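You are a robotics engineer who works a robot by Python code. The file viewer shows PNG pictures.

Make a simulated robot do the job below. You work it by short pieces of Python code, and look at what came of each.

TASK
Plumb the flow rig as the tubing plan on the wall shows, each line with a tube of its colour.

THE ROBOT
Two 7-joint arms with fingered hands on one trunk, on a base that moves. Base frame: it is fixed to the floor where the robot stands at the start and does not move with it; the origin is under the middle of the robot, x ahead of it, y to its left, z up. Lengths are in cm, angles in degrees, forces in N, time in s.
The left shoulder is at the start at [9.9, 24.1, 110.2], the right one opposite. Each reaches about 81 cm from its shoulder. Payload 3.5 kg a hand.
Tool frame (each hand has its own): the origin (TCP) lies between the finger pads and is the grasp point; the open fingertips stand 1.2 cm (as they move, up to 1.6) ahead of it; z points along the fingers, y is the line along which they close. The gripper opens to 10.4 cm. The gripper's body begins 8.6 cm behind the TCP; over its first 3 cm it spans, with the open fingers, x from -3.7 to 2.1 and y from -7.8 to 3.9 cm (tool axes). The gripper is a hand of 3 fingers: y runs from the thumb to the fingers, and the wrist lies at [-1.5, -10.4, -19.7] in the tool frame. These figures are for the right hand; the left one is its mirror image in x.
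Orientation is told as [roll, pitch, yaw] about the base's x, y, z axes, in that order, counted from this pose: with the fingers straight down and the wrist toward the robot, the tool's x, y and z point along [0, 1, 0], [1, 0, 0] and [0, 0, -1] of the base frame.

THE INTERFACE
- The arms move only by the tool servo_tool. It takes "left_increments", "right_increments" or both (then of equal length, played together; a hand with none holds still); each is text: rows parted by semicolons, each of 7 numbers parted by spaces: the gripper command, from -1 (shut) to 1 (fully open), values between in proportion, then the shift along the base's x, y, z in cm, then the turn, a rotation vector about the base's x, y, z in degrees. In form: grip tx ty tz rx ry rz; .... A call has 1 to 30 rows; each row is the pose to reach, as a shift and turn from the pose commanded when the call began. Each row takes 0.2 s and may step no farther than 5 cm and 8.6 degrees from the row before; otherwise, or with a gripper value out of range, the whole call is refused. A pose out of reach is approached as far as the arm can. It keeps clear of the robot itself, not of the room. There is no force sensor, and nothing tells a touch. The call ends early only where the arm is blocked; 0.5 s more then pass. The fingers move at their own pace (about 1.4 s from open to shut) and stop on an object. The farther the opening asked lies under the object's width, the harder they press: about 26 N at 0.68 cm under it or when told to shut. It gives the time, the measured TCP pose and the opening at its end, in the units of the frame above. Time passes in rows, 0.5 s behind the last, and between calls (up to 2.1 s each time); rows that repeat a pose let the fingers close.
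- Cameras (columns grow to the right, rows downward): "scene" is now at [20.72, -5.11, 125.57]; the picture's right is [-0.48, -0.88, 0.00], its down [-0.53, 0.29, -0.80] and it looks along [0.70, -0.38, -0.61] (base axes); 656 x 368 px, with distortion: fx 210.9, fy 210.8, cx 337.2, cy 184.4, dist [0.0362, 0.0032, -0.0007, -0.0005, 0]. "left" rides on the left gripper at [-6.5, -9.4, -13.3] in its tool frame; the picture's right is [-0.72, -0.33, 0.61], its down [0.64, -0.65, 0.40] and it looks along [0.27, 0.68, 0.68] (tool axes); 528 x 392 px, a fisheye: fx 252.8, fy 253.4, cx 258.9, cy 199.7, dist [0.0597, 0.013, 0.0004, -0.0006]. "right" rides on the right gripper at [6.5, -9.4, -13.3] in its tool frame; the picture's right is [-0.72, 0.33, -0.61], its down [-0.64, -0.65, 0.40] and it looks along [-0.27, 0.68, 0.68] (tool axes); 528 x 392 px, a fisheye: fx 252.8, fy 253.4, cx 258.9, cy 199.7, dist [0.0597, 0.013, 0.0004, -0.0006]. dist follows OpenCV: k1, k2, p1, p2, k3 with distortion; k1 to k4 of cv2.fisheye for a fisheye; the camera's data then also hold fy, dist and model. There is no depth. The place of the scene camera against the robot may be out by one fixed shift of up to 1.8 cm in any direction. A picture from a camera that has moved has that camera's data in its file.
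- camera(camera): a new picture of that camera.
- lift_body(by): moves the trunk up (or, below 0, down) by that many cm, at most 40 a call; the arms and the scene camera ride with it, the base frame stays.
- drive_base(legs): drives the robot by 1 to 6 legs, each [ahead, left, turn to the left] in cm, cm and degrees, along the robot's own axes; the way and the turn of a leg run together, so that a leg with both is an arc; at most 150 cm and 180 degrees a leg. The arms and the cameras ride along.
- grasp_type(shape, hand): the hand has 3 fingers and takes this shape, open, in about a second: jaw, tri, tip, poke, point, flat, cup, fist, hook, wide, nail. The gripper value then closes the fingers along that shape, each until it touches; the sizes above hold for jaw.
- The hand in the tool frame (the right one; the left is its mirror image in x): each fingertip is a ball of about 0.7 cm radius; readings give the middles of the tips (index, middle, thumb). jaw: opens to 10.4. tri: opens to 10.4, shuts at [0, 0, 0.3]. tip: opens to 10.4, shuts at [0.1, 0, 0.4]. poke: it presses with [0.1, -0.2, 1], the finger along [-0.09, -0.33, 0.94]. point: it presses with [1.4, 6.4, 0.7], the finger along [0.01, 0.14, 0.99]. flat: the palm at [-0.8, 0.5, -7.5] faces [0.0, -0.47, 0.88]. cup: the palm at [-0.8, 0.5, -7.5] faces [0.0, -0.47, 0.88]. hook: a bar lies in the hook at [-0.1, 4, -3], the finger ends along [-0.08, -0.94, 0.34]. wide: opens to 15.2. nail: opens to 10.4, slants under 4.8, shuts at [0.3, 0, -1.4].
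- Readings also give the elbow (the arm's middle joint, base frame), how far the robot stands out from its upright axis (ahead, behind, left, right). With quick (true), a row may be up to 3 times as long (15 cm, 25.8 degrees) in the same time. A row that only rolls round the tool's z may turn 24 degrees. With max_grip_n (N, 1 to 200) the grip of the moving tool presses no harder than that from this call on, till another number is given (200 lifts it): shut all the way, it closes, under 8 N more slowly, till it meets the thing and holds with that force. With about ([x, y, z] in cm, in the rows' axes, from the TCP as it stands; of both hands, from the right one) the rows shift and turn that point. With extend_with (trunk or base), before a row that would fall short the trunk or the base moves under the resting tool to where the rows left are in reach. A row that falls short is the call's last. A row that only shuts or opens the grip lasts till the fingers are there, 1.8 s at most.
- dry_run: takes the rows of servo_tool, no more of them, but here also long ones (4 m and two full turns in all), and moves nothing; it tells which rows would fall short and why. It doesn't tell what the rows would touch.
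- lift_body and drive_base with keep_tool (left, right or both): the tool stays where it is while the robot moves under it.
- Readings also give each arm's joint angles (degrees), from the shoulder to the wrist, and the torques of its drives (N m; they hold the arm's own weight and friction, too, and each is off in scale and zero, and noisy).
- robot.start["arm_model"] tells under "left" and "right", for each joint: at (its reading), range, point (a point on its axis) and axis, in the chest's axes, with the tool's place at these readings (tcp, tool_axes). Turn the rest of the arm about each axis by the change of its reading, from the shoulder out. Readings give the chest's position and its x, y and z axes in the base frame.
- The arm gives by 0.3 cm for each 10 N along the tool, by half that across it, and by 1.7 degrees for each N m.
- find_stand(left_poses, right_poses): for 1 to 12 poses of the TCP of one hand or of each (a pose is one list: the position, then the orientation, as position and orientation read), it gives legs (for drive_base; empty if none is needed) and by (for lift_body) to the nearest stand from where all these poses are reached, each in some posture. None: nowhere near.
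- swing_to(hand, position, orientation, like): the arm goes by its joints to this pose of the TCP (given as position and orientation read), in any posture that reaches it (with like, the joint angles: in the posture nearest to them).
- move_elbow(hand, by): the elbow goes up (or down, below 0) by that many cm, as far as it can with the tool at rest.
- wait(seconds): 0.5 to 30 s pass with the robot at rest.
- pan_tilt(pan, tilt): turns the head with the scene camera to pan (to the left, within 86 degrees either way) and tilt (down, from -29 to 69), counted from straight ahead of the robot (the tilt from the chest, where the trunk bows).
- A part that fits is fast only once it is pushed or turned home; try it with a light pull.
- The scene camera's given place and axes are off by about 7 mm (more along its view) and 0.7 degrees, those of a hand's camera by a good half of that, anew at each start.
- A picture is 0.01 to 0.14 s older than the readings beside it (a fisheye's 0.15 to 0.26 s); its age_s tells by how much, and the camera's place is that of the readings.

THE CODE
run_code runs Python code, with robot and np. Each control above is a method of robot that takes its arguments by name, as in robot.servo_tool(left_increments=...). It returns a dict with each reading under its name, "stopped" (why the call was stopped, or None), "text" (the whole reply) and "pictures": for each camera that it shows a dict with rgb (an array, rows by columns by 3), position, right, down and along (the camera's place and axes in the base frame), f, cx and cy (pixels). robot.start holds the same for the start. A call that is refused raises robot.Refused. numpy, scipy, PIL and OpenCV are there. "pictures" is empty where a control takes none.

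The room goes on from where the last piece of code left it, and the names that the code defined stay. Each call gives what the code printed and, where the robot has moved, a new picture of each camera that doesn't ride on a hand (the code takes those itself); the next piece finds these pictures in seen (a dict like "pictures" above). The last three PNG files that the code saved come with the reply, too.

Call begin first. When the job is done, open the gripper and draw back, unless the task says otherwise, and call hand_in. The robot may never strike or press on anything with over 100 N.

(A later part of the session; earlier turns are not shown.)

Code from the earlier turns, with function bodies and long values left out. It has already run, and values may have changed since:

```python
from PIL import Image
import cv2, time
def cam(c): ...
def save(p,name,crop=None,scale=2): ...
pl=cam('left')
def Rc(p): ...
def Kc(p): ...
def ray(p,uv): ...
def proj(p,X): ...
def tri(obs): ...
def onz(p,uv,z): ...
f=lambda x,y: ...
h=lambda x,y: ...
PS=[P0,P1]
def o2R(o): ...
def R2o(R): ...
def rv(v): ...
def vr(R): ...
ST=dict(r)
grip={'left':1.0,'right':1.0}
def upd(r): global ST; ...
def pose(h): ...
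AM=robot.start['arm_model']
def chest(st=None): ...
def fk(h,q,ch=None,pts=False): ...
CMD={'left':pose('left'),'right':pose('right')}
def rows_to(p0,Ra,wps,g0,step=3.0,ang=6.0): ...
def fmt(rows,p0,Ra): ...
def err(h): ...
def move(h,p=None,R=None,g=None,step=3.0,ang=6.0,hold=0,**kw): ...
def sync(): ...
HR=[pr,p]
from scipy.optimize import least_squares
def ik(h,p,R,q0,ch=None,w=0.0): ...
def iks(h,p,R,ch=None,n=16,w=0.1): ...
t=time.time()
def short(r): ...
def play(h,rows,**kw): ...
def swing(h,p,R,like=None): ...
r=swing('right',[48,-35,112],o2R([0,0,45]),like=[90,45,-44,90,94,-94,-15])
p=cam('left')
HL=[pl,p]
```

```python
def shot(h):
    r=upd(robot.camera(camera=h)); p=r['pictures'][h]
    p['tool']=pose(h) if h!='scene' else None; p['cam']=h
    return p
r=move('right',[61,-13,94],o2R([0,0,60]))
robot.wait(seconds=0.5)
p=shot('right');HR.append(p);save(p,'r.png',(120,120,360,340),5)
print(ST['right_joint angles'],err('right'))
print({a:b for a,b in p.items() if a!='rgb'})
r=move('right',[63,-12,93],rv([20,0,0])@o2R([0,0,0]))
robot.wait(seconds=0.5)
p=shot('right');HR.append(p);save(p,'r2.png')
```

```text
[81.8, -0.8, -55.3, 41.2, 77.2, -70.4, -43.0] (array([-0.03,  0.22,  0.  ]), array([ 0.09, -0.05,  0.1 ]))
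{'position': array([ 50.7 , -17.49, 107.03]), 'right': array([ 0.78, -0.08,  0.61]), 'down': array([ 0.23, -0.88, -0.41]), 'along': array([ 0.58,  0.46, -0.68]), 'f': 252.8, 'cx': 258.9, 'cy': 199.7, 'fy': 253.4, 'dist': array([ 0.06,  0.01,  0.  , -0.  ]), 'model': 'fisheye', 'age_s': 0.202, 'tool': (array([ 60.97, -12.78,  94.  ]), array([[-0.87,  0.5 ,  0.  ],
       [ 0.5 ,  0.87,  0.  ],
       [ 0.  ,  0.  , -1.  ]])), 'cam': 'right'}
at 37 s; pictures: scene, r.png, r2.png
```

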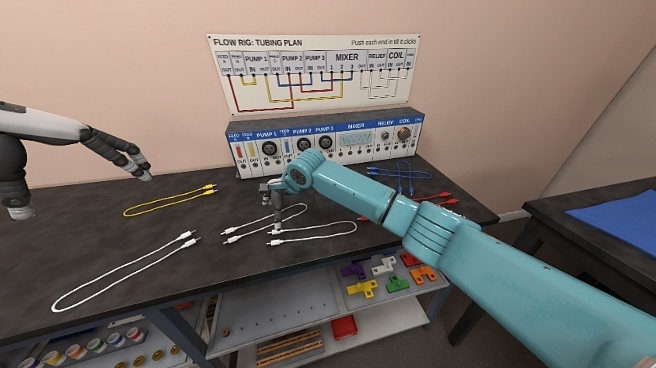

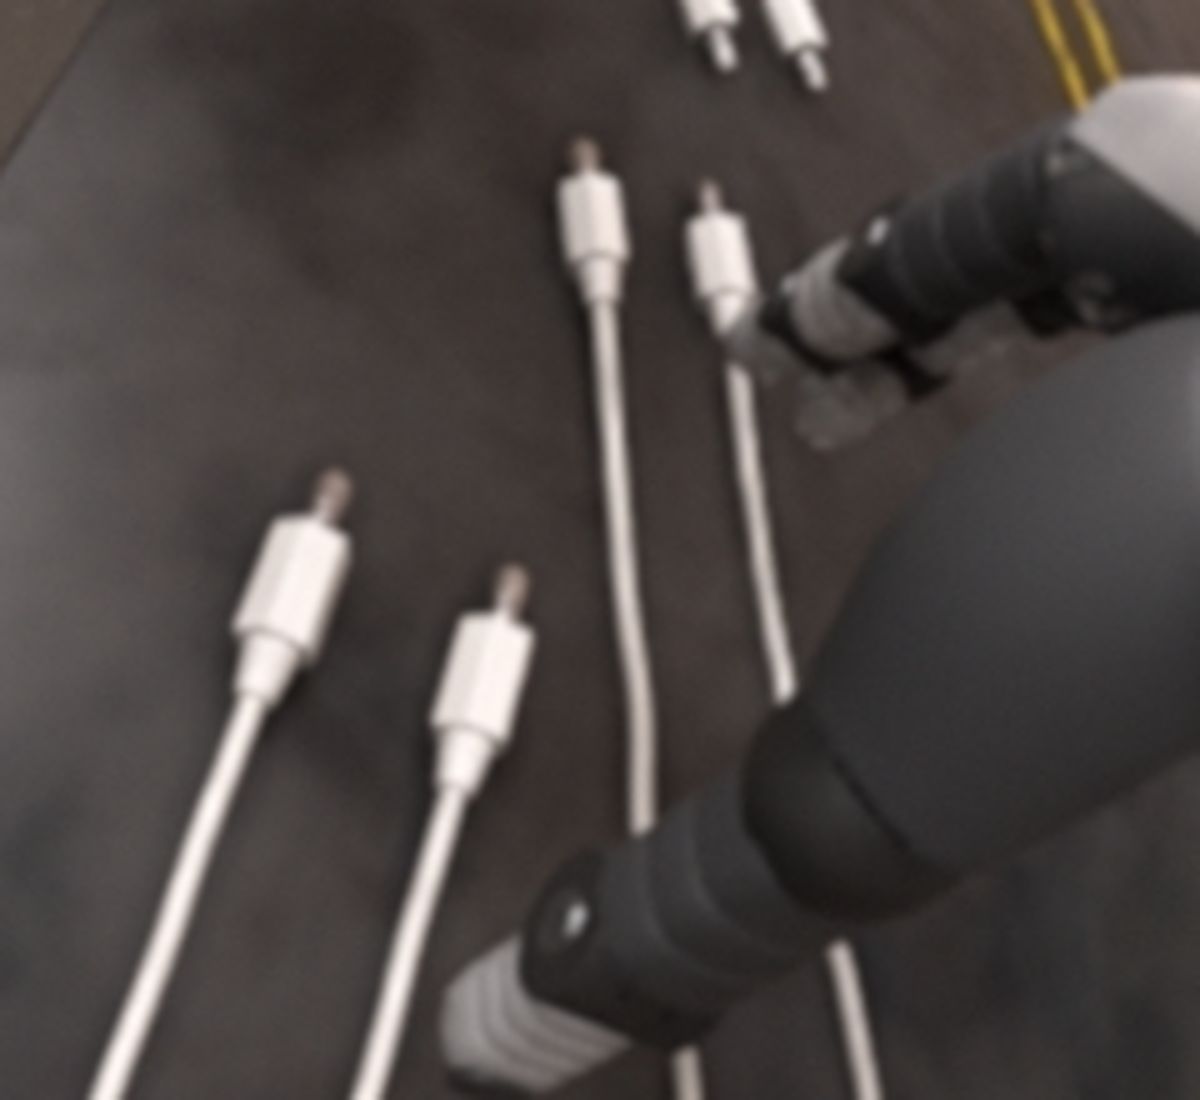

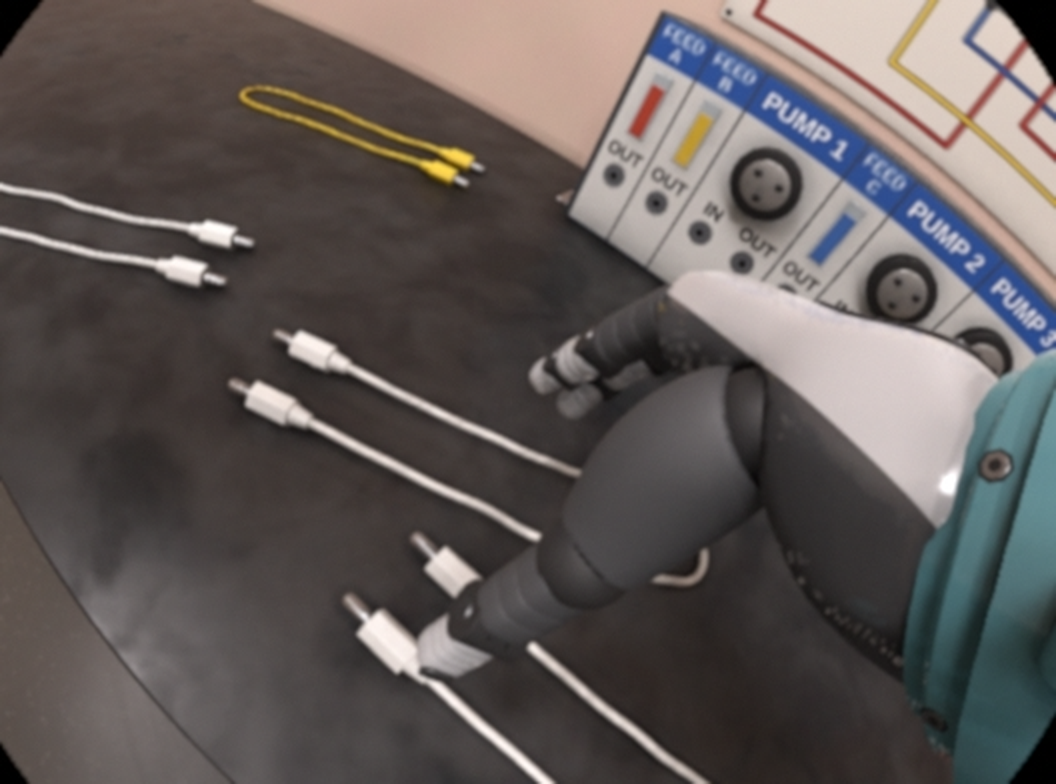

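```python
YAW=-14.0
def B2W(R): return rv([0,0,YAW])@R
def Rgr(h,tilt=0,yaw=0,roll=0):
    # hand with closing line across the bench's normal, leaning back by tilt
    s_=1 if h=='right' else -1
    return rv([0,0,YAW+yaw])@rv([roll,0,0])@rv([0,-tilt,0])@o2R([0,0,90*s_])
r=move('right',[60,-25,102],o2R([0,0,10]))
views=[([66,-33,100],rv([0,0,-14])@rv([0,-30,0])@o2R([0,0,0])),
       ([66,-45,100],rv([0,0,-44])@rv([0,-35,0])@o2R([0,0,0])),
       ([62,-55,102],rv([0,0,-60])@rv([0,-45,0])@rv([0,0,20])@o2R([0,0,0])),
       ([66,-45,102],Rgr('right',45,-40)),
       ]
ims=[]
for p_,R_ in views:
    try:
        move('right',p_,R_)
    except RuntimeError as e: print(e)
    robot.wait(seconds=0.5)
    p=shot('right');HR.append(p);ims.append(p['rgb']);print(ST['right_joint angles'])
Image.fromarray(np.vstack([np.hstack(ims[:2]),np.hstack(ims[2:])])).save('a.png')
```

```text
[70.6, 27.2, -59.1, 84.6, 11.1, -58.5, 56.5]
[70.9, 22.6, -56.4, 70.0, -8.6, -71.4, 72.4]
[70.3, 35.8, -59.3, 76.1, -11.7, -67.8, 64.4]
[92.6, 35.4, -82.3, 67.3, 54.4, -43.4, -22.3]
at 49 s; pictures: scene, a.png
```

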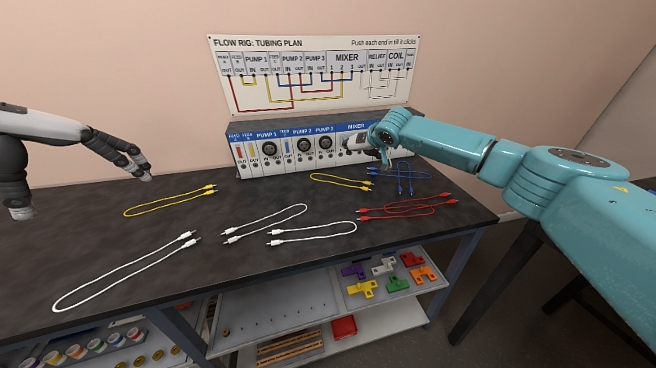

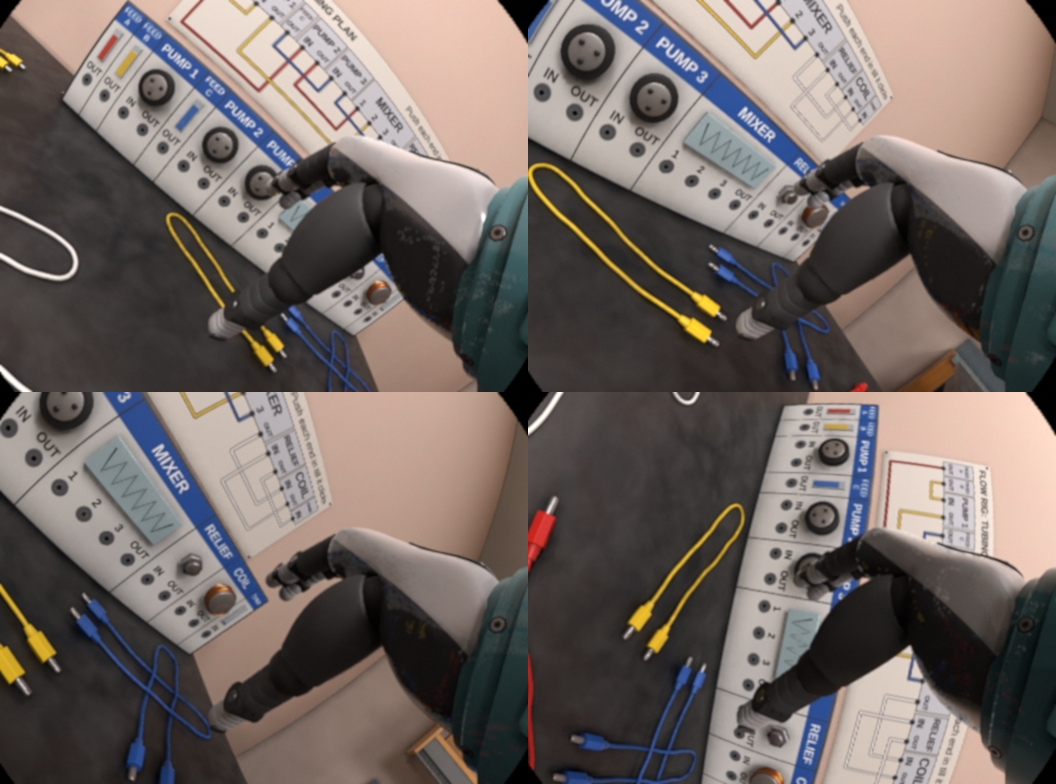

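```python
move('right',[52,-50,108],Rgr('right',20,-30))
robot.wait(seconds=0.5);HR.append(shot('right'))
views=[([66,0,104],rv([0,0,-50])@rv([0,-20,0])@o2R([0,0,0])),
       ([72,-8,100],rv([0,0,-25])@rv([0,-30,0])@o2R([0,0,0])),
       ([72,-8,100],rv([0,0,10])@rv([0,-40,0])@o2R([0,0,0])),
       ([70,-12,100],Rgr('left',45,40)),
       ([68,-8,98],Rgr('left',35,0)),
       ([62,-4,95],Rgr('left',10,20)),
       ]
ims=[]
for p_,R_ in views:
    try:
        move('left',p_,R_)
    except RuntimeError as e: print(e)
    robot.wait(seconds=0.5)
    p=shot('left');HL.append(p);ims.append(p['rgb']);print(ST['left_joint angles'])
Image.fromarray(np.vstack([np.hstack(ims[:3]),np.hstack(ims[3:])])).save('a.png')
move('left',[55,12,110],Rgr('left',10,20))
robot.wait(seconds=0.5);HL.append(shot('left'))
PS.append(shot('scene'))
```

```text
[78.0, 43.7, -58.6, 91.7, 68.9, -50.5, 7.3]
[70.3, 22.8, -57.9, 81.5, 16.2, -52.1, 47.8]
[69.0, 4.7, -61.3, 70.4, -21.8, -81.6, 76.5]
[84.4, 10.8, -73.4, 70.5, 27.5, -63.3, -1.1]
[82.3, 26.4, -67.8, 70.4, 83.9, -50.9, -65.8]
[82.2, 31.8, -70.8, 78.5, 83.6, -60.3, -31.4]
at 68 s; pictures: scene, a.png
```

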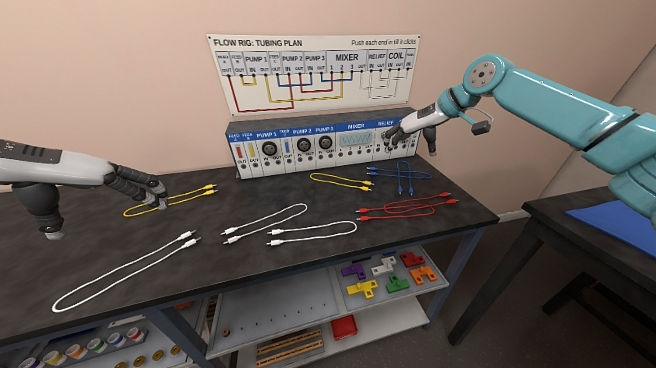

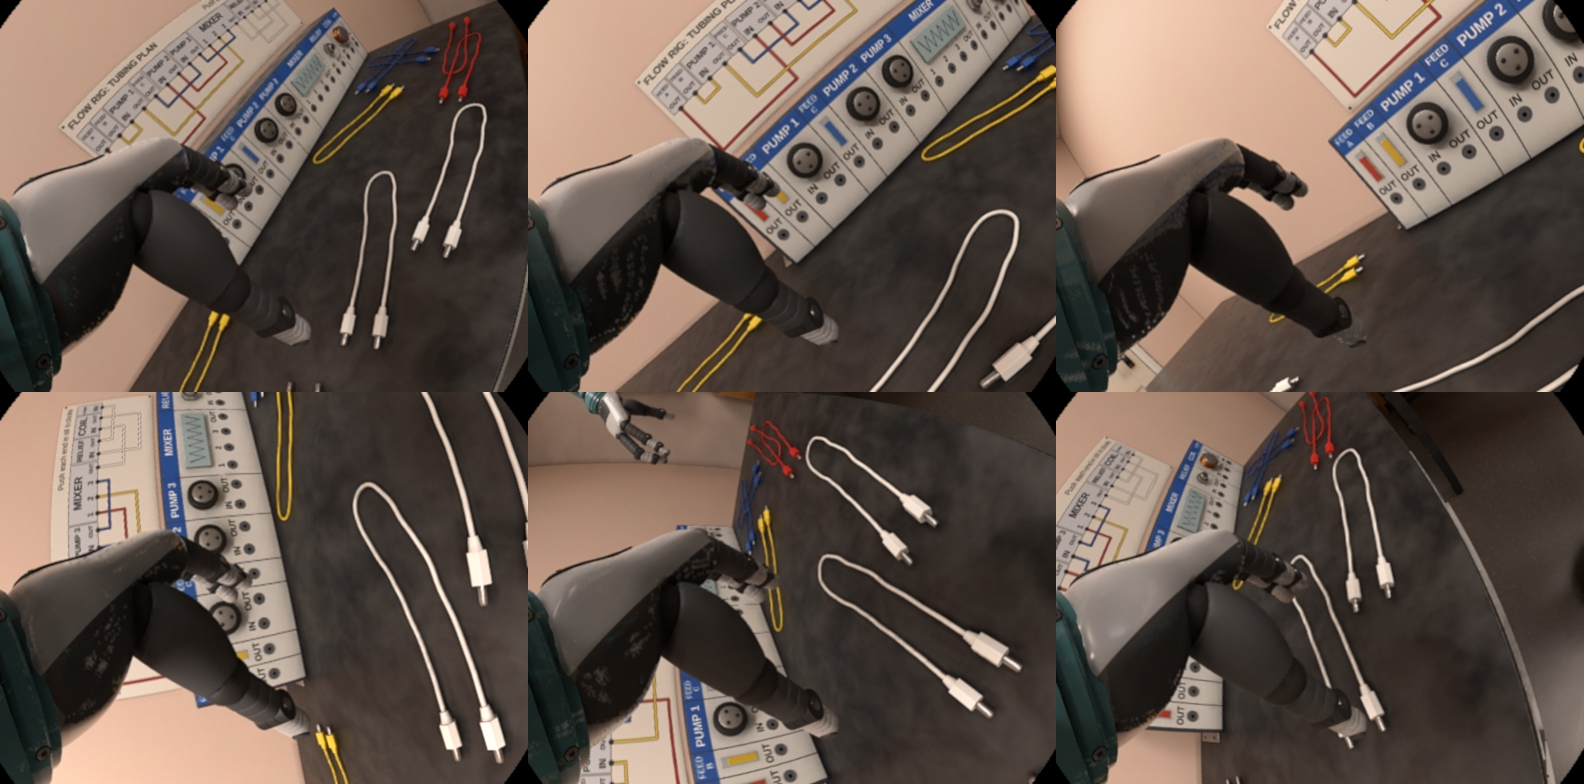

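```python
for p in HR: p['cam']='right'
for p in HL: p['cam']='left'
for p in PS: p['cam']='scene'
def ortho(p,O,ex,ey,xr,yr,res):
    xs=np.arange(xr[0],xr[1],res);ys=np.arange(yr[0],yr[1],res)
    G=O+xs[None,:,None]*ex+ys[:,None,None]*ey
    uv=proj(p,G).astype(np.float32)
    bad=((G-p['position'])@np.array(p['along']))<=0.5
    uv[bad]=-10
    return cv2.remap(p['rgb'],uv[...,0],uv[...,1],cv2.INTER_CUBIC)
O=np.array([95.2,-9.9,93.8]);ex=np.array([-18.5,-68.8,0]);ex/=np.linalg.norm(ex);ey=np.array([0,0,-1.])
ALL=HR+HL+PS
ims=[]
for i,p in enumerate(ALL):
    o=ortho(p,O,ex,ey,(-5,77),(-13,8),0.16).copy()
    cv2.putText(o,'%d %s'%(i,p['cam']),(2,125),0,0.5,(255,255,0),1)
    ims.append(o)
while len(ims)%3: ims.append(ims[0]*0)
Image.fromarray(np.vstack([np.hstack(ims[i:i+3]) for i in range(0,len(ims),3)])).save('a.png')
```

```text
at 68 s; pictures: a.png
```

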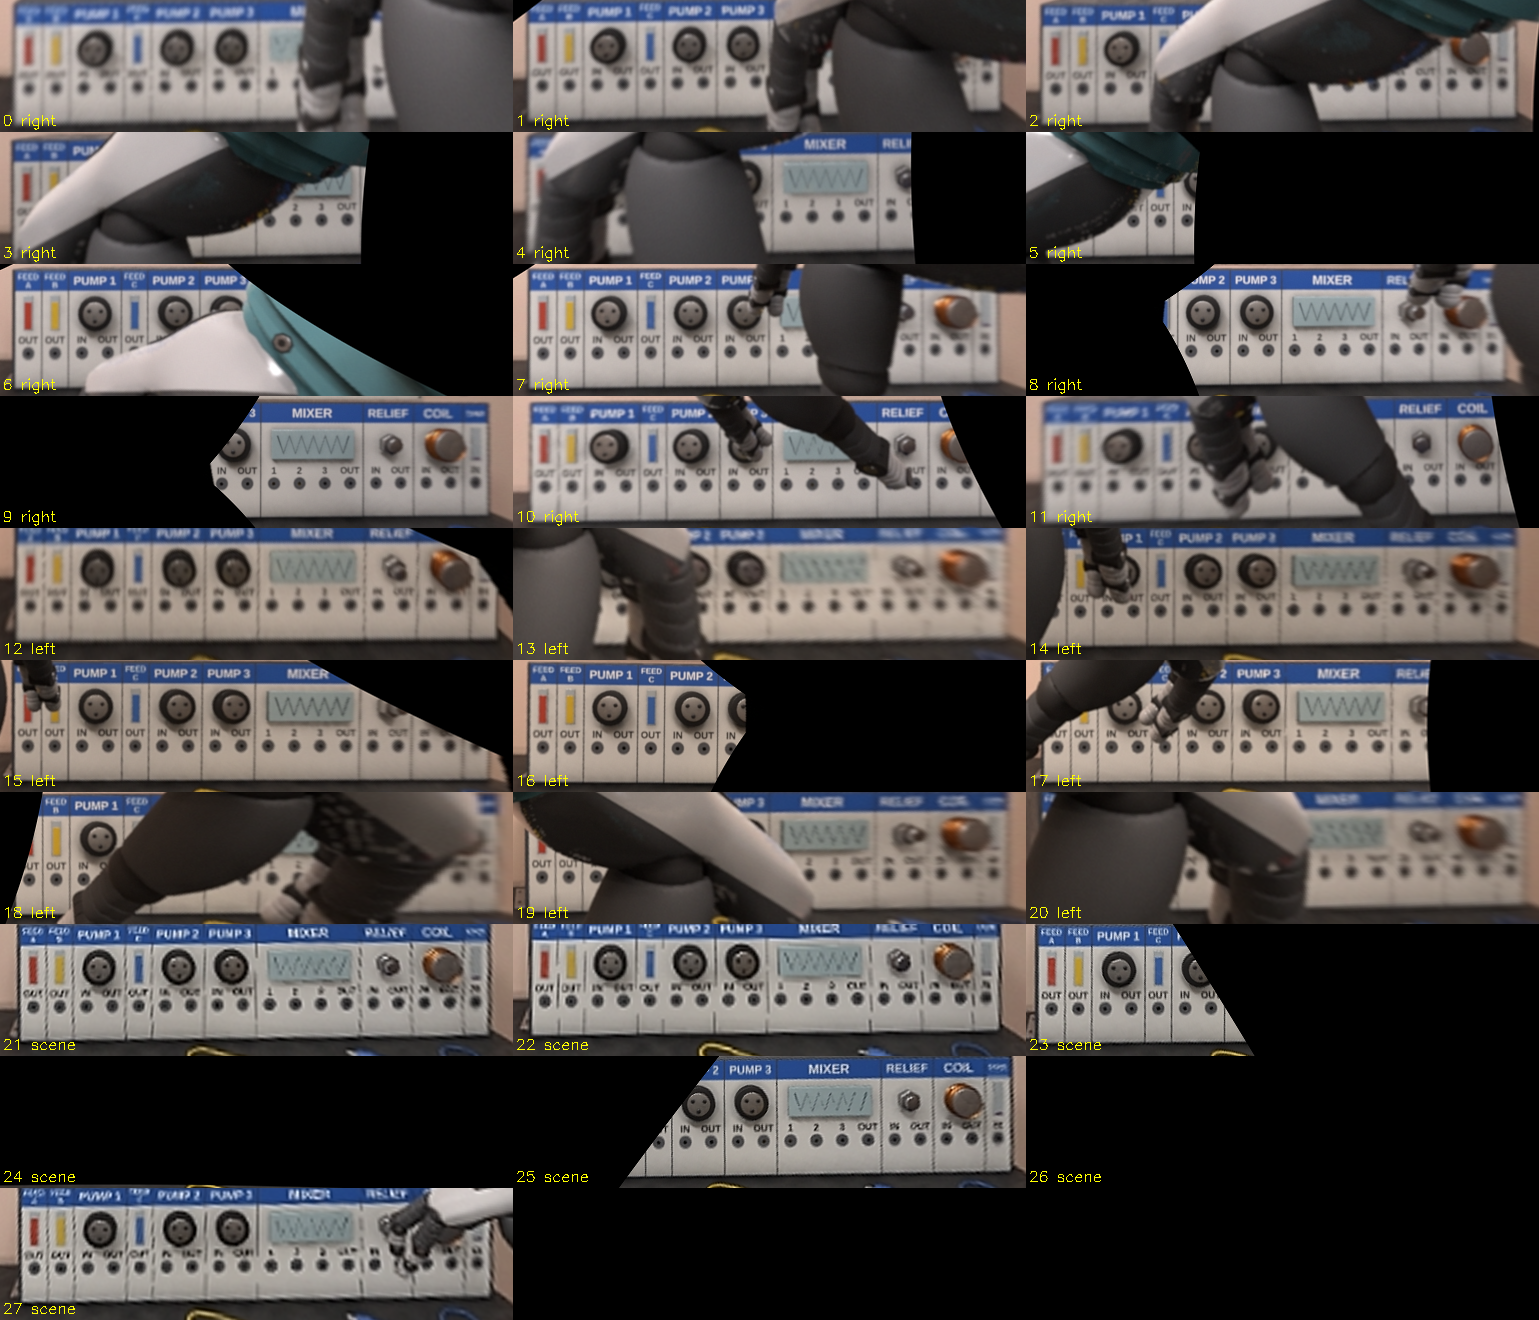

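```python
def mk_tmpl(res=0.05,r=0.88,blur=0.2,half=1.25):
    n=int(half/res);y,x=np.mgrid[-n:n+1,-n:n+1]*res
    t=(np.hypot(x,y)>r).astype(np.float32)
    return cv2.GaussianBlur(t,(0,0),blur/res)
TM=mk_tmpl()
def find_port(p,X,ex,ey,srch=1.6,res=0.05):
    half=1.25+srch
    uv=proj(p,X)
    H,W=p['rgb'].shape[:2]
    if not(8<uv[0]<W-8 and 8<uv[1]<H-8) or (X-p['position'])@p['along']<1: return None
    n=int(half/res)
    o=ortho(p,X,ex,ey,(-n*res,n*res+1e-6),(-n*res,n*res+1e-6),res).astype(np.float32).mean(2)
    m=cv2.matchTemplate(o,TM,cv2.TM_CCOEFF_NORMED)
    iy,ix=np.unravel_index(m.argmax(),m.shape)
    if iy in(0,m.shape[0]-1) or ix in(0,m.shape[1]-1): return None
    dx=0.5*(m[iy,ix-1]-m[iy,ix+1])/(m[iy,ix-1]-2*m[iy,ix]+m[iy,ix+1]);dy=0.5*(m[iy-1,ix]-m[iy+1,ix])/(m[iy-1,ix]-2*m[iy,ix]+m[iy+1,ix])
    c=(m.shape[0]-1)/2
    Y=X+ex*(ix+dx-c)*res+ey*(iy+dy-c)*res
    return proj(p,Y),float(m.max()),Y
sx=np.array([28,55,82,109,135,162,188,214,240,268,293,320,346,373,398,426,451,477])*0.16-5
PORT=O+sx[:,None]*ex
OBS=[]
for i,p in enumerate(ALL):
    line=[]
    for k in range(18):
        f_=find_port(p,PORT[k],ex,ey)
        if f_ and f_[1]>0.8: OBS.append((i,k,f_[0]));line.append('%d:%.2f'%(k+1,f_[1]))
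    print(i,p['cam'],' '.join(line))
```

```text
0 right 1:0.97 2:0.97 3:0.97 4:0.97 5:0.97 6:0.98 7:0.97 8:0.98 9:0.98 10:0.98 14:0.95
1 right 1:0.99 2:0.99 3:0.99 4:0.98 5:0.99 6:0.99 7:0.99 8:0.99 9:0.98 18:0.97
2 right 1:0.99 2:0.99 3:0.99 4:0.98 14:0.99 15:0.99 16:0.99 17:0.97 18:0.97
3 right 1:0.81 11:0.99 12:0.99 13:0.99
4 right 10:0.99 11:0.99 12:0.99 13:0.99 14:0.99
5 right 4:0.91 5:0.98
6 right 1:0.98 2:0.98 3:0.98 4:0.97
7 right 1:0.98 2:0.98 3:0.98 4:0.98 5:0.98 6:0.98 7:0.98 8:0.99 9:0.99 10:0.99 15:0.99 16:0.99 17:0.97 18:0.97
8 right 6:0.96 7:0.96 8:0.97 9:0.97 10:0.98 11:0.99 12:0.99 13:0.99 14:0.99 15:0.99 16:0.99 17:0.97
9 right 9:0.96 10:0.96 11:0.97 12:0.98 13:0.98 14:0.99 15:0.99 16:0.99 17:0.98 18:0.98
10 right 1:0.99 2:0.99 3:0.99 4:0.98 5:0.99 6:0.98 7:0.98 8:0.98 9:0.98 10:0.98 11:0.99 12:0.98 13:0.98 16:0.99 17:0.96
11 right 1:0.97 2:0.98 3:0.98 4:0.98 5:0.99 6:0.99 10:0.99 15:0.99 16:0.99 17:0.98
12 left 1:0.97 2:0.98 3:0.98 4:0.97 5:0.98 6:0.99 7:0.98 8:0.99 9:0.98 10:0.98 11:0.99 12:0.98 13:0.99 14:0.99 15:0.98 16:0.98 17:0.95 18:0.97
13 left 4:0.82 8:0.98 9:0.98 10:0.98 11:0.98 12:0.98 13:0.97 14:0.97 15:0.97 16:0.97 17:0.94 18:0.96
14 left 2:0.98 3:0.98 4:0.98 5:0.98 6:0.99 7:0.98 8:0.99 9:0.98 10:0.99 11:0.98 12:0.98 13:0.98 14:0.98 15:0.98 16:0.97 17:0.94 18:0.97
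15 left 1:0.97 2:0.97 3:0.96 4:0.96 5:0.97 6:0.97 7:0.97 8:0.97 9:0.97 10:0.98 11:0.98 12:0.98 13:0.98 14:0.99 15:0.99 16:0.99
16 left 1:0.97 2:0.96 3:0.95 4:0.94 5:0.95 6:0.94 7:0.94
17 left 1:0.97 2:0.97 3:0.96 4:0.96 6:0.97 7:0.97 8:0.98 9:0.97 10:0.98 11:0.98 12:0.98 13:0.98 14:0.99
18 left 2:0.96 3:0.86 10:0.98 17:0.95 18:0.96
19 left 1:0.97 2:0.97 11:0.98 12:0.98 13:0.98 14:0.98 15:0.98 16:0.98 17:0.96 18:0.97
20 left 6:0.96 11:0.98 12:0.98 13:0.97 14:0.97 15:0.97 16:0.97 17:0.93 18:0.97
21 scene 1:0.96 2:0.97 3:0.97 4:0.97 5:0.97 6:0.97 7:0.97 8:0.98 9:0.97 10:0.96 11:0.97 12:0.98 13:0.97 14:0.98 15:0.97 16:0.99 17:0.96 18:0.98
22 scene 1:0.96 2:0.96 3:0.97 4:0.96 5:0.97 6:0.98 7:0.96 8:0.96 9:0.97 10:0.98 11:0.98 12:0.98 13:0.96 14:0.98 15:0.98 16:0.98 17:0.97 18:0.97
23 scene 1:0.94 2:0.95 3:0.94 4:0.94 5:0.94 6:0.94 7:0.94
24 scene 
25 scene 7:0.94 10:0.93 12:0.95 13:0.95 14:0.97 15:0.97 16:0.98 17:0.96 18:0.98
26 scene 
27 scene 1:0.97 2:0.98 3:0.98 4:0.97 5:0.98 6:0.97 7:0.98 8:0.98 9:0.98 10:0.97 11:0.97 12:0.98 13:0.98 14:0.98 17:0.97 18:0.97
at 68 s; pictures: none, as the robot has not moved
```

```python
CAL={c:np.zeros(6) for c in ['left','right','scene']}
def cal(p,c=None):
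    c=CAL[p['cam']] if c is None else c
    R=Rc(p); U,_,Vt=np.linalg.svd(R);R=U@Vt
    Rn=R@rv(c[:3]); q=dict(p)
    q['position']=np.array(p['position'])+R@c[3:6]
    if len(c)>6:
        Rh=rv([0,0,p.get('heading',0)])
        q['position']=q['position']+Rh@c[6:9]
    q['right'],q['down'],q['along']=Rn.T
    return q
for i,p in enumerate(PS): p['heading']=0 if i<6 else -14.4
CAL['scene']=np.zeros(9)
def ba(OBS,PTS,ALL):
    byv={}
    for i,k,uv in OBS: byv.setdefault(i,[]).append((k,uv))
    def unpack(x): return {'left':x[:6],'right':x[6:12],'scene':x[12:21]},x[21:].reshape(-1,3)
    def fun(x):
        C,P=unpack(x);res=[]
        for i,l in byv.items():
            q=cal(ALL[i],C[ALL[i]['cam']])
            res.append((proj(q,P[[k for k,_ in l]])-np.array([uv for _,uv in l])).ravel())
        pr_=np.r_[x[:3]/.5,x[3:6]/.4,x[6:9]/.5,x[9:12]/.4,x[12:15]/.7,x[15:18]/.7,x[18:21]/1.0]*0.4
        return np.r_[np.concatenate(res),pr_]
    x0=np.r_[CAL['left'],CAL['right'],CAL['scene'],PTS.ravel()]
    s_=least_squares(fun,x0,loss='soft_l1',f_scale=0.5)
    C,P=unpack(s_.x)
    for i,l in byv.items():
        q=cal(ALL[i],C[ALL[i]['cam']]);e=proj(q,P[[k for k,_ in l]])-np.array([uv for _,uv in l])
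        print(i,ALL[i]['cam'],len(l),e.mean(0),np.median(np.hypot(*e.T)).round(2),np.hypot(*e.T).max().round(2))
    return C,P
C,P=ba(OBS,PORT,ALL);print(C);print(P)
d=np.linalg.svd(P-P.mean(0))[2][0];print(d,np.degrees(np.arctan2(d[1],d[0])),np.diff(P@d))
```

```text
0 right 11 [ 0.17 -0.15] 0.25 0.39
1 right 10 [-1.07  1.65] 1.9 3.05
2 right 9 [-0.43  0.02] 0.5 0.61
3 right 4 [-0.58  1.99] 0.82 8.53
4 right 5 [0.09 0.08] 0.11 0.22
5 right 2 [0.14 1.29] 1.3 1.5
6 right 4 [ 0.06 -0.5 ] 0.5 0.77
7 right 14 [-0.13 -0.42] 0.38 0.83
8 right 12 [0.92 0.78] 1.26 1.43
9 right 10 [-0.29 -0.68] 0.82 1.16
10 right 15 [0.08 0.12] 0.34 0.53
11 right 10 [ 0.08 -0.32] 0.43 0.74
12 left 18 [ 0.02 -0.23] 0.22 0.53
13 left 12 [-0.21 -0.26] 0.35 0.49
14 left 17 [0.1  0.29] 0.32 0.5
15 left 16 [ 0.04 -0.1 ] 0.19 0.33
16 left 7 [-0.1   0.13] 0.21 0.25
17 left 13 [ 0.17 -0.24] 0.43 0.63
18 left 5 [-0.26  0.5 ] 0.71 0.88
19 left 10 [0.03 0.16] 0.27 0.49
20 left 9 [-0.04  0.31] 0.31 0.44
21 scene 18 [-0.09 -0.05] 0.15 0.24
22 scene 18 [-0.02 -0.01] 0.09 0.27
23 scene 7 [-0.14 -0.  ] 0.16 0.33
25 scene 9 [-0.07 -0.05] 0.14 0.24
27 scene 16 [0.35 0.11] 0.35 0.56
{'left': array([-0.87,  0.24, -0.37,  0.34, -0.22,  0.42]), 'right': array([-0.08,  0.14,  0.11, -0.05,  0.2 ,  0.01]), 'scene': array([-0.33, -0.41, -0.04,  0.94,  0.02, -1.12, -0.57,  0.54, -0.53])}
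[[ 96.44  -9.48  92.08]
 [ 95.33 -13.77  92.09]
 [ 94.24 -18.09  92.1 ]
 [ 93.18 -22.23  92.13]
 [ 92.07 -26.53  92.15]
 [ 90.92 -30.8   92.2 ]
 [ 89.88 -34.93  92.23]
 [ 88.83 -39.27  92.21]
 [ 87.92 -43.53  92.17]
 [ 86.8  -47.9   92.14]
 [ 85.74 -52.08  92.16]
 [ 84.71 -56.29  92.15]
 [ 83.68 -60.52  92.14]
 [ 82.58 -64.87  92.18]
 [ 81.63 -69.18  92.12]
 [ 80.57 -73.58  92.11]
 [ 79.5  -77.72  92.16]
 [ 78.33 -81.72  92.23]]
[-0.24 -0.97  0.  ] -103.91036290375108 [4.43 4.46 4.27 4.44 4.42 4.26 4.47 4.35 4.51 4.31 4.34 4.35 4.49 4.41 4.52 4.28 4.17]
at 68 s; pictures: none, as the robot has not moved
```

```python
CAL.update(C);PORT=P.copy()
Q=[cal(p) for p in ALL]
f5=lambda x,y:(120+x/5-.4,120+y/5-.4)
print('A',tri([(Q[5],f5(293,587)),(Q[6],h(388,640)),(Q[18],(1-1+918-528,510-392)),(Q[19],(1385-1056,573-392)),(Q[14],(453,235))]))
print('B',tri([(Q[5],f5(483,682)),(Q[18],(894-528,546-392)),(Q[19],(1353-1056,587-392)),(Q[14],(421,232)),(Q[17],(480,568-392))]))
U=np.array([np.cos(np.radians(-13.9)),np.sin(np.radians(-13.9)),0]);V=np.array([-U[1],U[0],0]);Z=np.array([0,0,1.])
save(ALL[17],'a.png',(400,110,528,240),8)
save(ALL[18],'b.png',(380,210,528,340),8)
save(ALL[16],'c.png',(310,80,528,220),6)
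```

```text
A (array([ 57.86, -10.41,  87.08]), [array([-3.5,  0.9]), array([-2.6,  1.5]), array([-3.7, -0.6]), array([-1.9,  0.9]), array([-1.8,  2.4])])
B (array([ 61.5 , -11.56,  87.18]), [array([-3.7, -0.2]), array([-1.4, -0.3]), array([-0.4,  1.4]), array([-0.6, -0.4]), array([-1.3,  0.8])])
at 68 s; pictures: a.png, b.png, c.png
```

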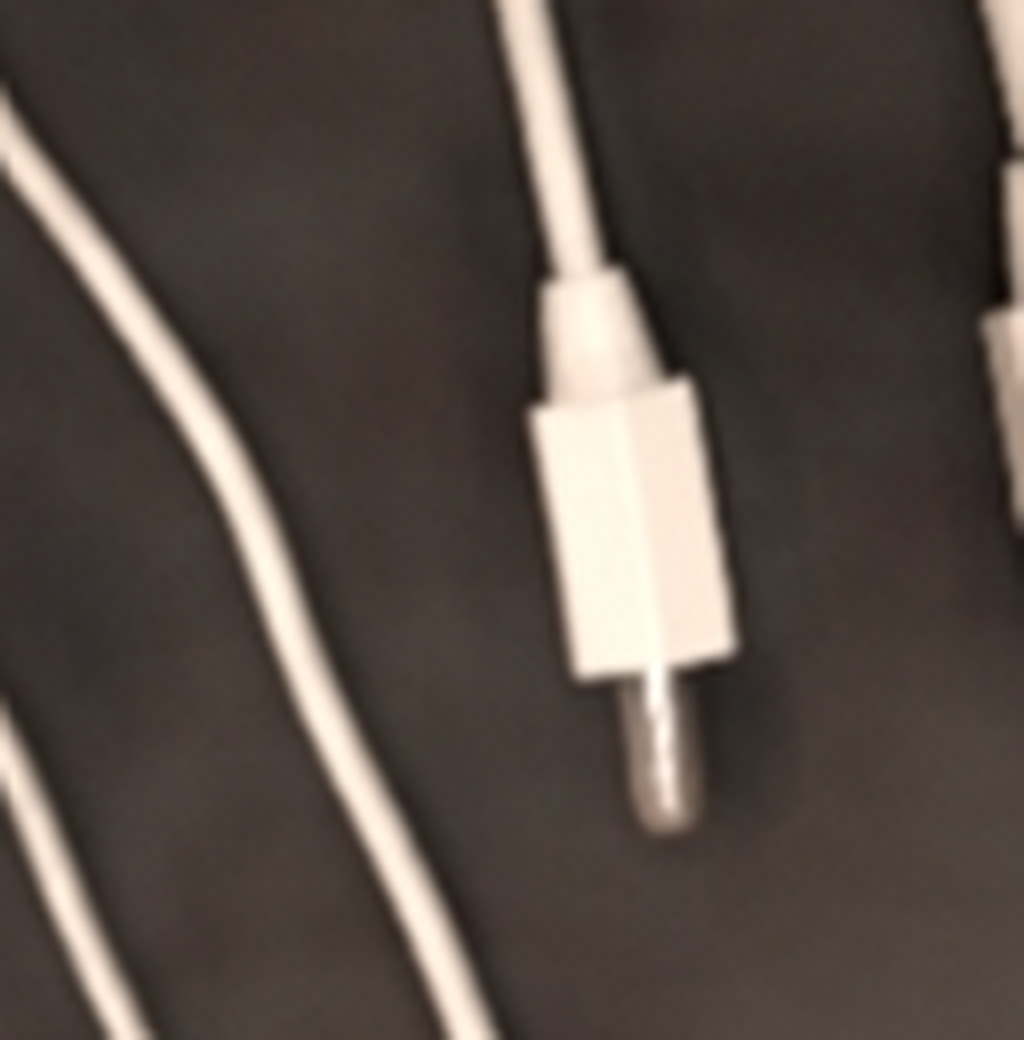

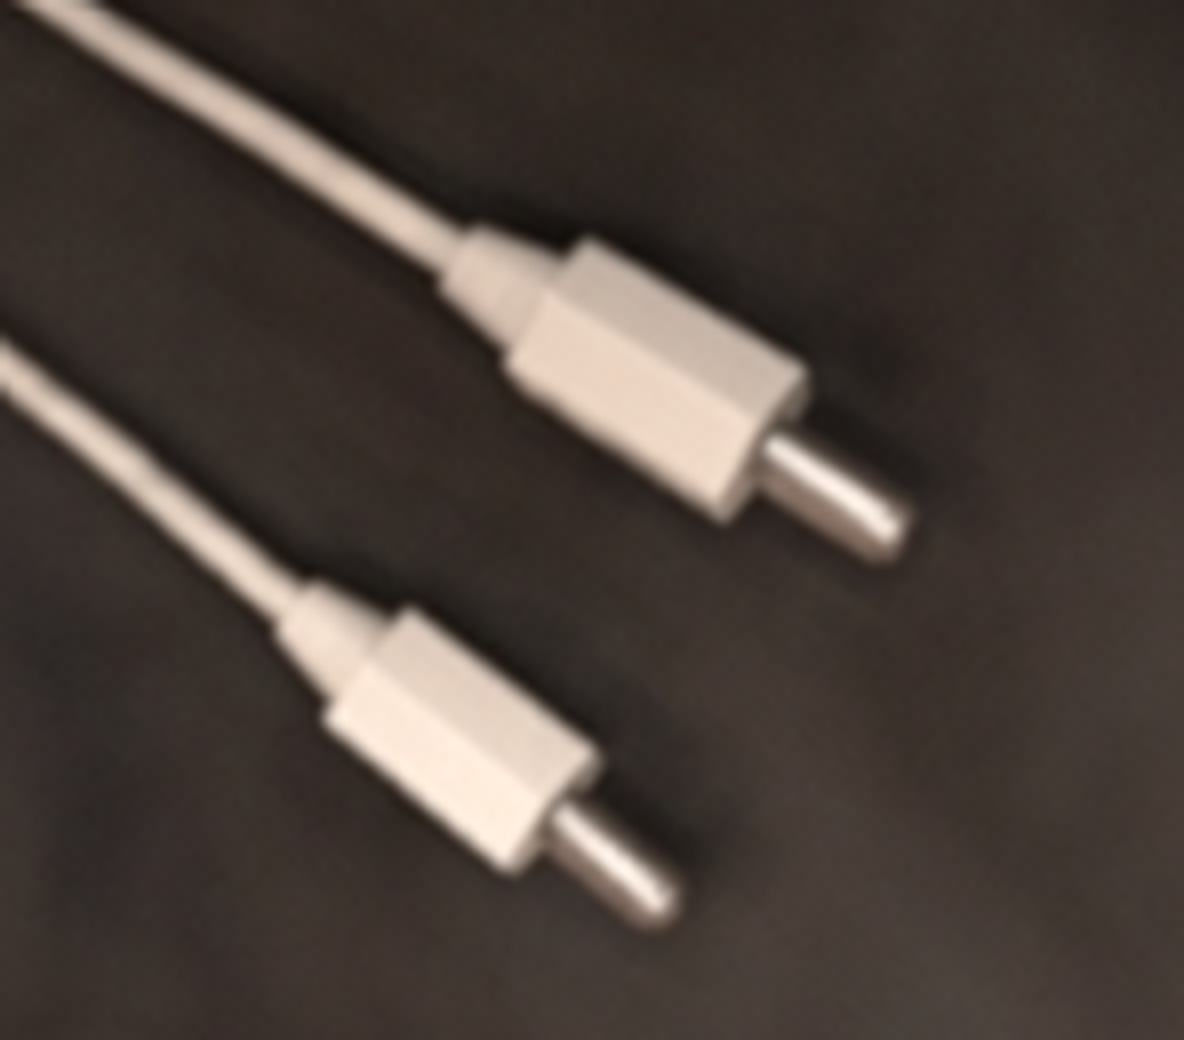

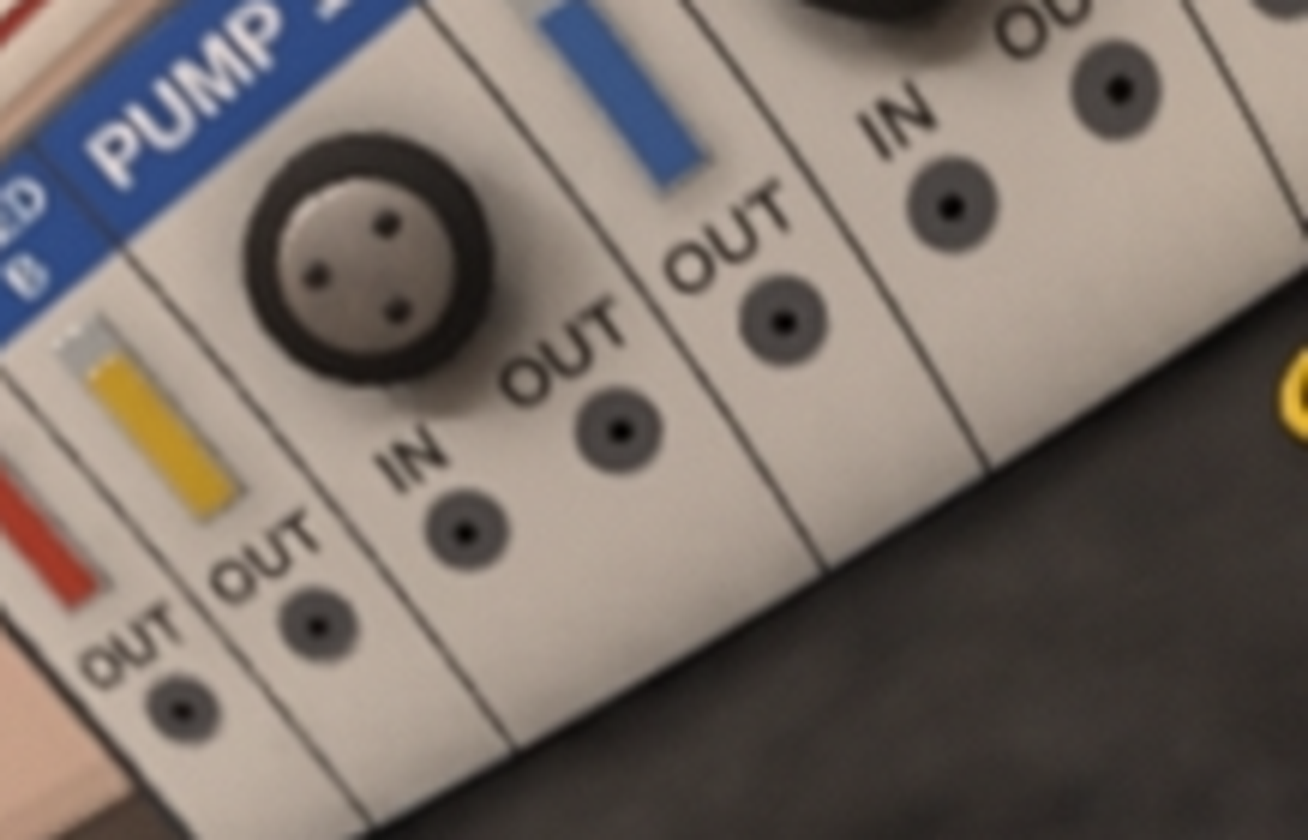

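```python
from scipy.special import erf
from scipy.spatial import ConvexHull
DIM=dict(Lb=2.4,R=0.8,Lt=1.1,r1=0.55,r2=0.38,Ls=1.5,rs=0.3,rt=0.22)
def frame(a,roll=0,up=Z):
    a=a/np.linalg.norm(a);s_=np.cross(up,a);s_/=np.linalg.norm(s_);u=np.cross(a,s_)
    c,sn=np.cos(np.radians(roll)),np.sin(np.radians(roll))
    return a,c*s_+sn*u,-sn*s_+c*u
def ring(c,s_,u,r,n): 
    t=np.arange(n)*2*np.pi/n
    return c+r*(np.cos(t)[:,None]*s_+np.sin(t)[:,None]*u)
def plug_parts(c,a,roll=0,D=None,up=Z):
    D=D or DIM
    a,s_,u=frame(a,roll,up);hb=D['Lb']/2
    body=np.r_[ring(c+a*hb,s_,u,D['R'],6),ring(c-a*hb,s_,u,D['R'],6)]
    boot=np.r_[ring(c-a*(hb-.05),s_,u,D['r1'],12),ring(c-a*(hb+D['Lt']),s_,u,D['r2'],12)]
    tube=np.r_[ring(c-a*(hb+D['Lt']-.1),s_,u,D['rt'],12),ring(c-a*(hb+D['Lt']+1.0),s_,u,D['rt'],12)]
    stem=np.r_[ring(c+a*hb,s_,u,D['rs'],12),ring(c+a*(hb+D['Ls']-.15),s_,u,D['rs'],12),ring(c+a*(hb+D['Ls']),s_,u,D['rs']*.6,12)]
    return body,boot,tube,stem
def sdf(uv,px):
    eq=ConvexHull(uv).equations
    return (px@eq[:,:2].T+eq[:,2]).max(1)
def score(rgb,col):
    f_=rgb.astype(np.float32);R_,G_,B_=f_[...,0],f_[...,1],f_[...,2]
    if col=='white': return np.minimum(G_,B_*1.1)
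    if col=='yellow': return np.minimum(R_,G_)-B_
    if col=='red': return R_-np.maximum(G_,B_)
    if col=='blue': return B_-R_
SIG={'left':0.9,'right':1.2,'scene':0.6}
def prep(q,c,a,col,roll=0,mask=None,pad=4,up=Z):
    parts=[proj(q,P_) for P_ in plug_parts(c,a,roll,up=up)]
    al=np.concatenate(parts[:2]);H,W=q['rgb'].shape[:2]
    lo=np.floor(al.min(0)-pad-1).astype(int);hi=np.ceil(al.max(0)+pad+1).astype(int)
    if (c-q['position'])@q['along']<1 or lo[0]<0 or lo[1]<0 or hi[0]>=W or hi[1]>=H: return None
    yy,xx=np.mgrid[lo[1]:hi[1],lo[0]:hi[0]];px=np.c_[xx.ravel(),yy.ravel()].astype(float)
    sd=np.minimum(sdf(parts[0],px),sdf(parts[1],px));ok=sd<pad
    if col=='white': ok&=~((sdf(parts[3],px)<1.5)&(sdf(parts[0],px)>-0.5))
    if mask is not None: ok&=~mask[yy.ravel(),xx.ravel()]
    S=score(q['rgb'],col)[yy.ravel(),xx.ravel()]
    if ok.sum()<20: return None
    bg=np.percentile(S[ok],15);fg=np.percentile(S[ok],80)
    if fg-bg<20: return None
    return px[ok],np.clip((S[ok]-bg)/(fg-bg),0,1)
def render(q,px,c,a,roll=0,D=None,shift=(0,0),up=Z):
    parts=[proj(q,P_)+shift for P_ in plug_parts(c,a,roll,D,up)[:3]]
    sd=np.min([sdf(u_,px) for u_ in parts],0)
    return 0.5-0.5*erf(sd/(SIG[q['cam']]*1.414))
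def dirv(yaw,pitch=0): 
    y,p=np.radians(yaw),np.radians(pitch);return np.array([np.cos(y)*np.cos(p),np.sin(y)*np.cos(p),np.sin(p)])
def top(q,z,ur=(35,105),vr_=(-65,65),res=0.1):
    # picture: up = toward wall, left = left
    return ortho(q,np.array([0,0,z]),-V,-U,(-vr_[1],-vr_[0]),(-ur[1],-ur[0]),res)
def W(u,v,z): return U*u+V*v+Z*z
def Bc(X): X=np.array(X);return np.stack([X@U,X@V,X[...,2]],-1)
print(Bc(PORT))
im=top(Q[12],87.0).copy()
Image.fromarray(np.vstack([im,top(Q[21],87.0)])).save('a.png')
```

```text
[[ 95.9   13.96  92.08]
 [ 95.84   9.53  92.09]
 [ 95.82   5.08  92.1 ]
 [ 95.8    0.81  92.13]
 [ 95.75  -3.63  92.15]
 [ 95.66  -8.06  92.2 ]
 [ 95.64 -12.31  92.23]
 [ 95.66 -16.78  92.21]
 [ 95.8  -21.13  92.17]
 [ 95.76 -25.65  92.14]
 [ 95.74 -29.95  92.16]
 [ 95.75 -34.29  92.15]
 [ 95.77 -38.64  92.14]
 [ 95.75 -43.13  92.18]
 [ 95.86 -47.55  92.12]
 [ 95.89 -52.07  92.11]
 [ 95.84 -56.34  92.16]
 [ 95.67 -60.51  92.23]]
at 68 s; pictures: a.png
```

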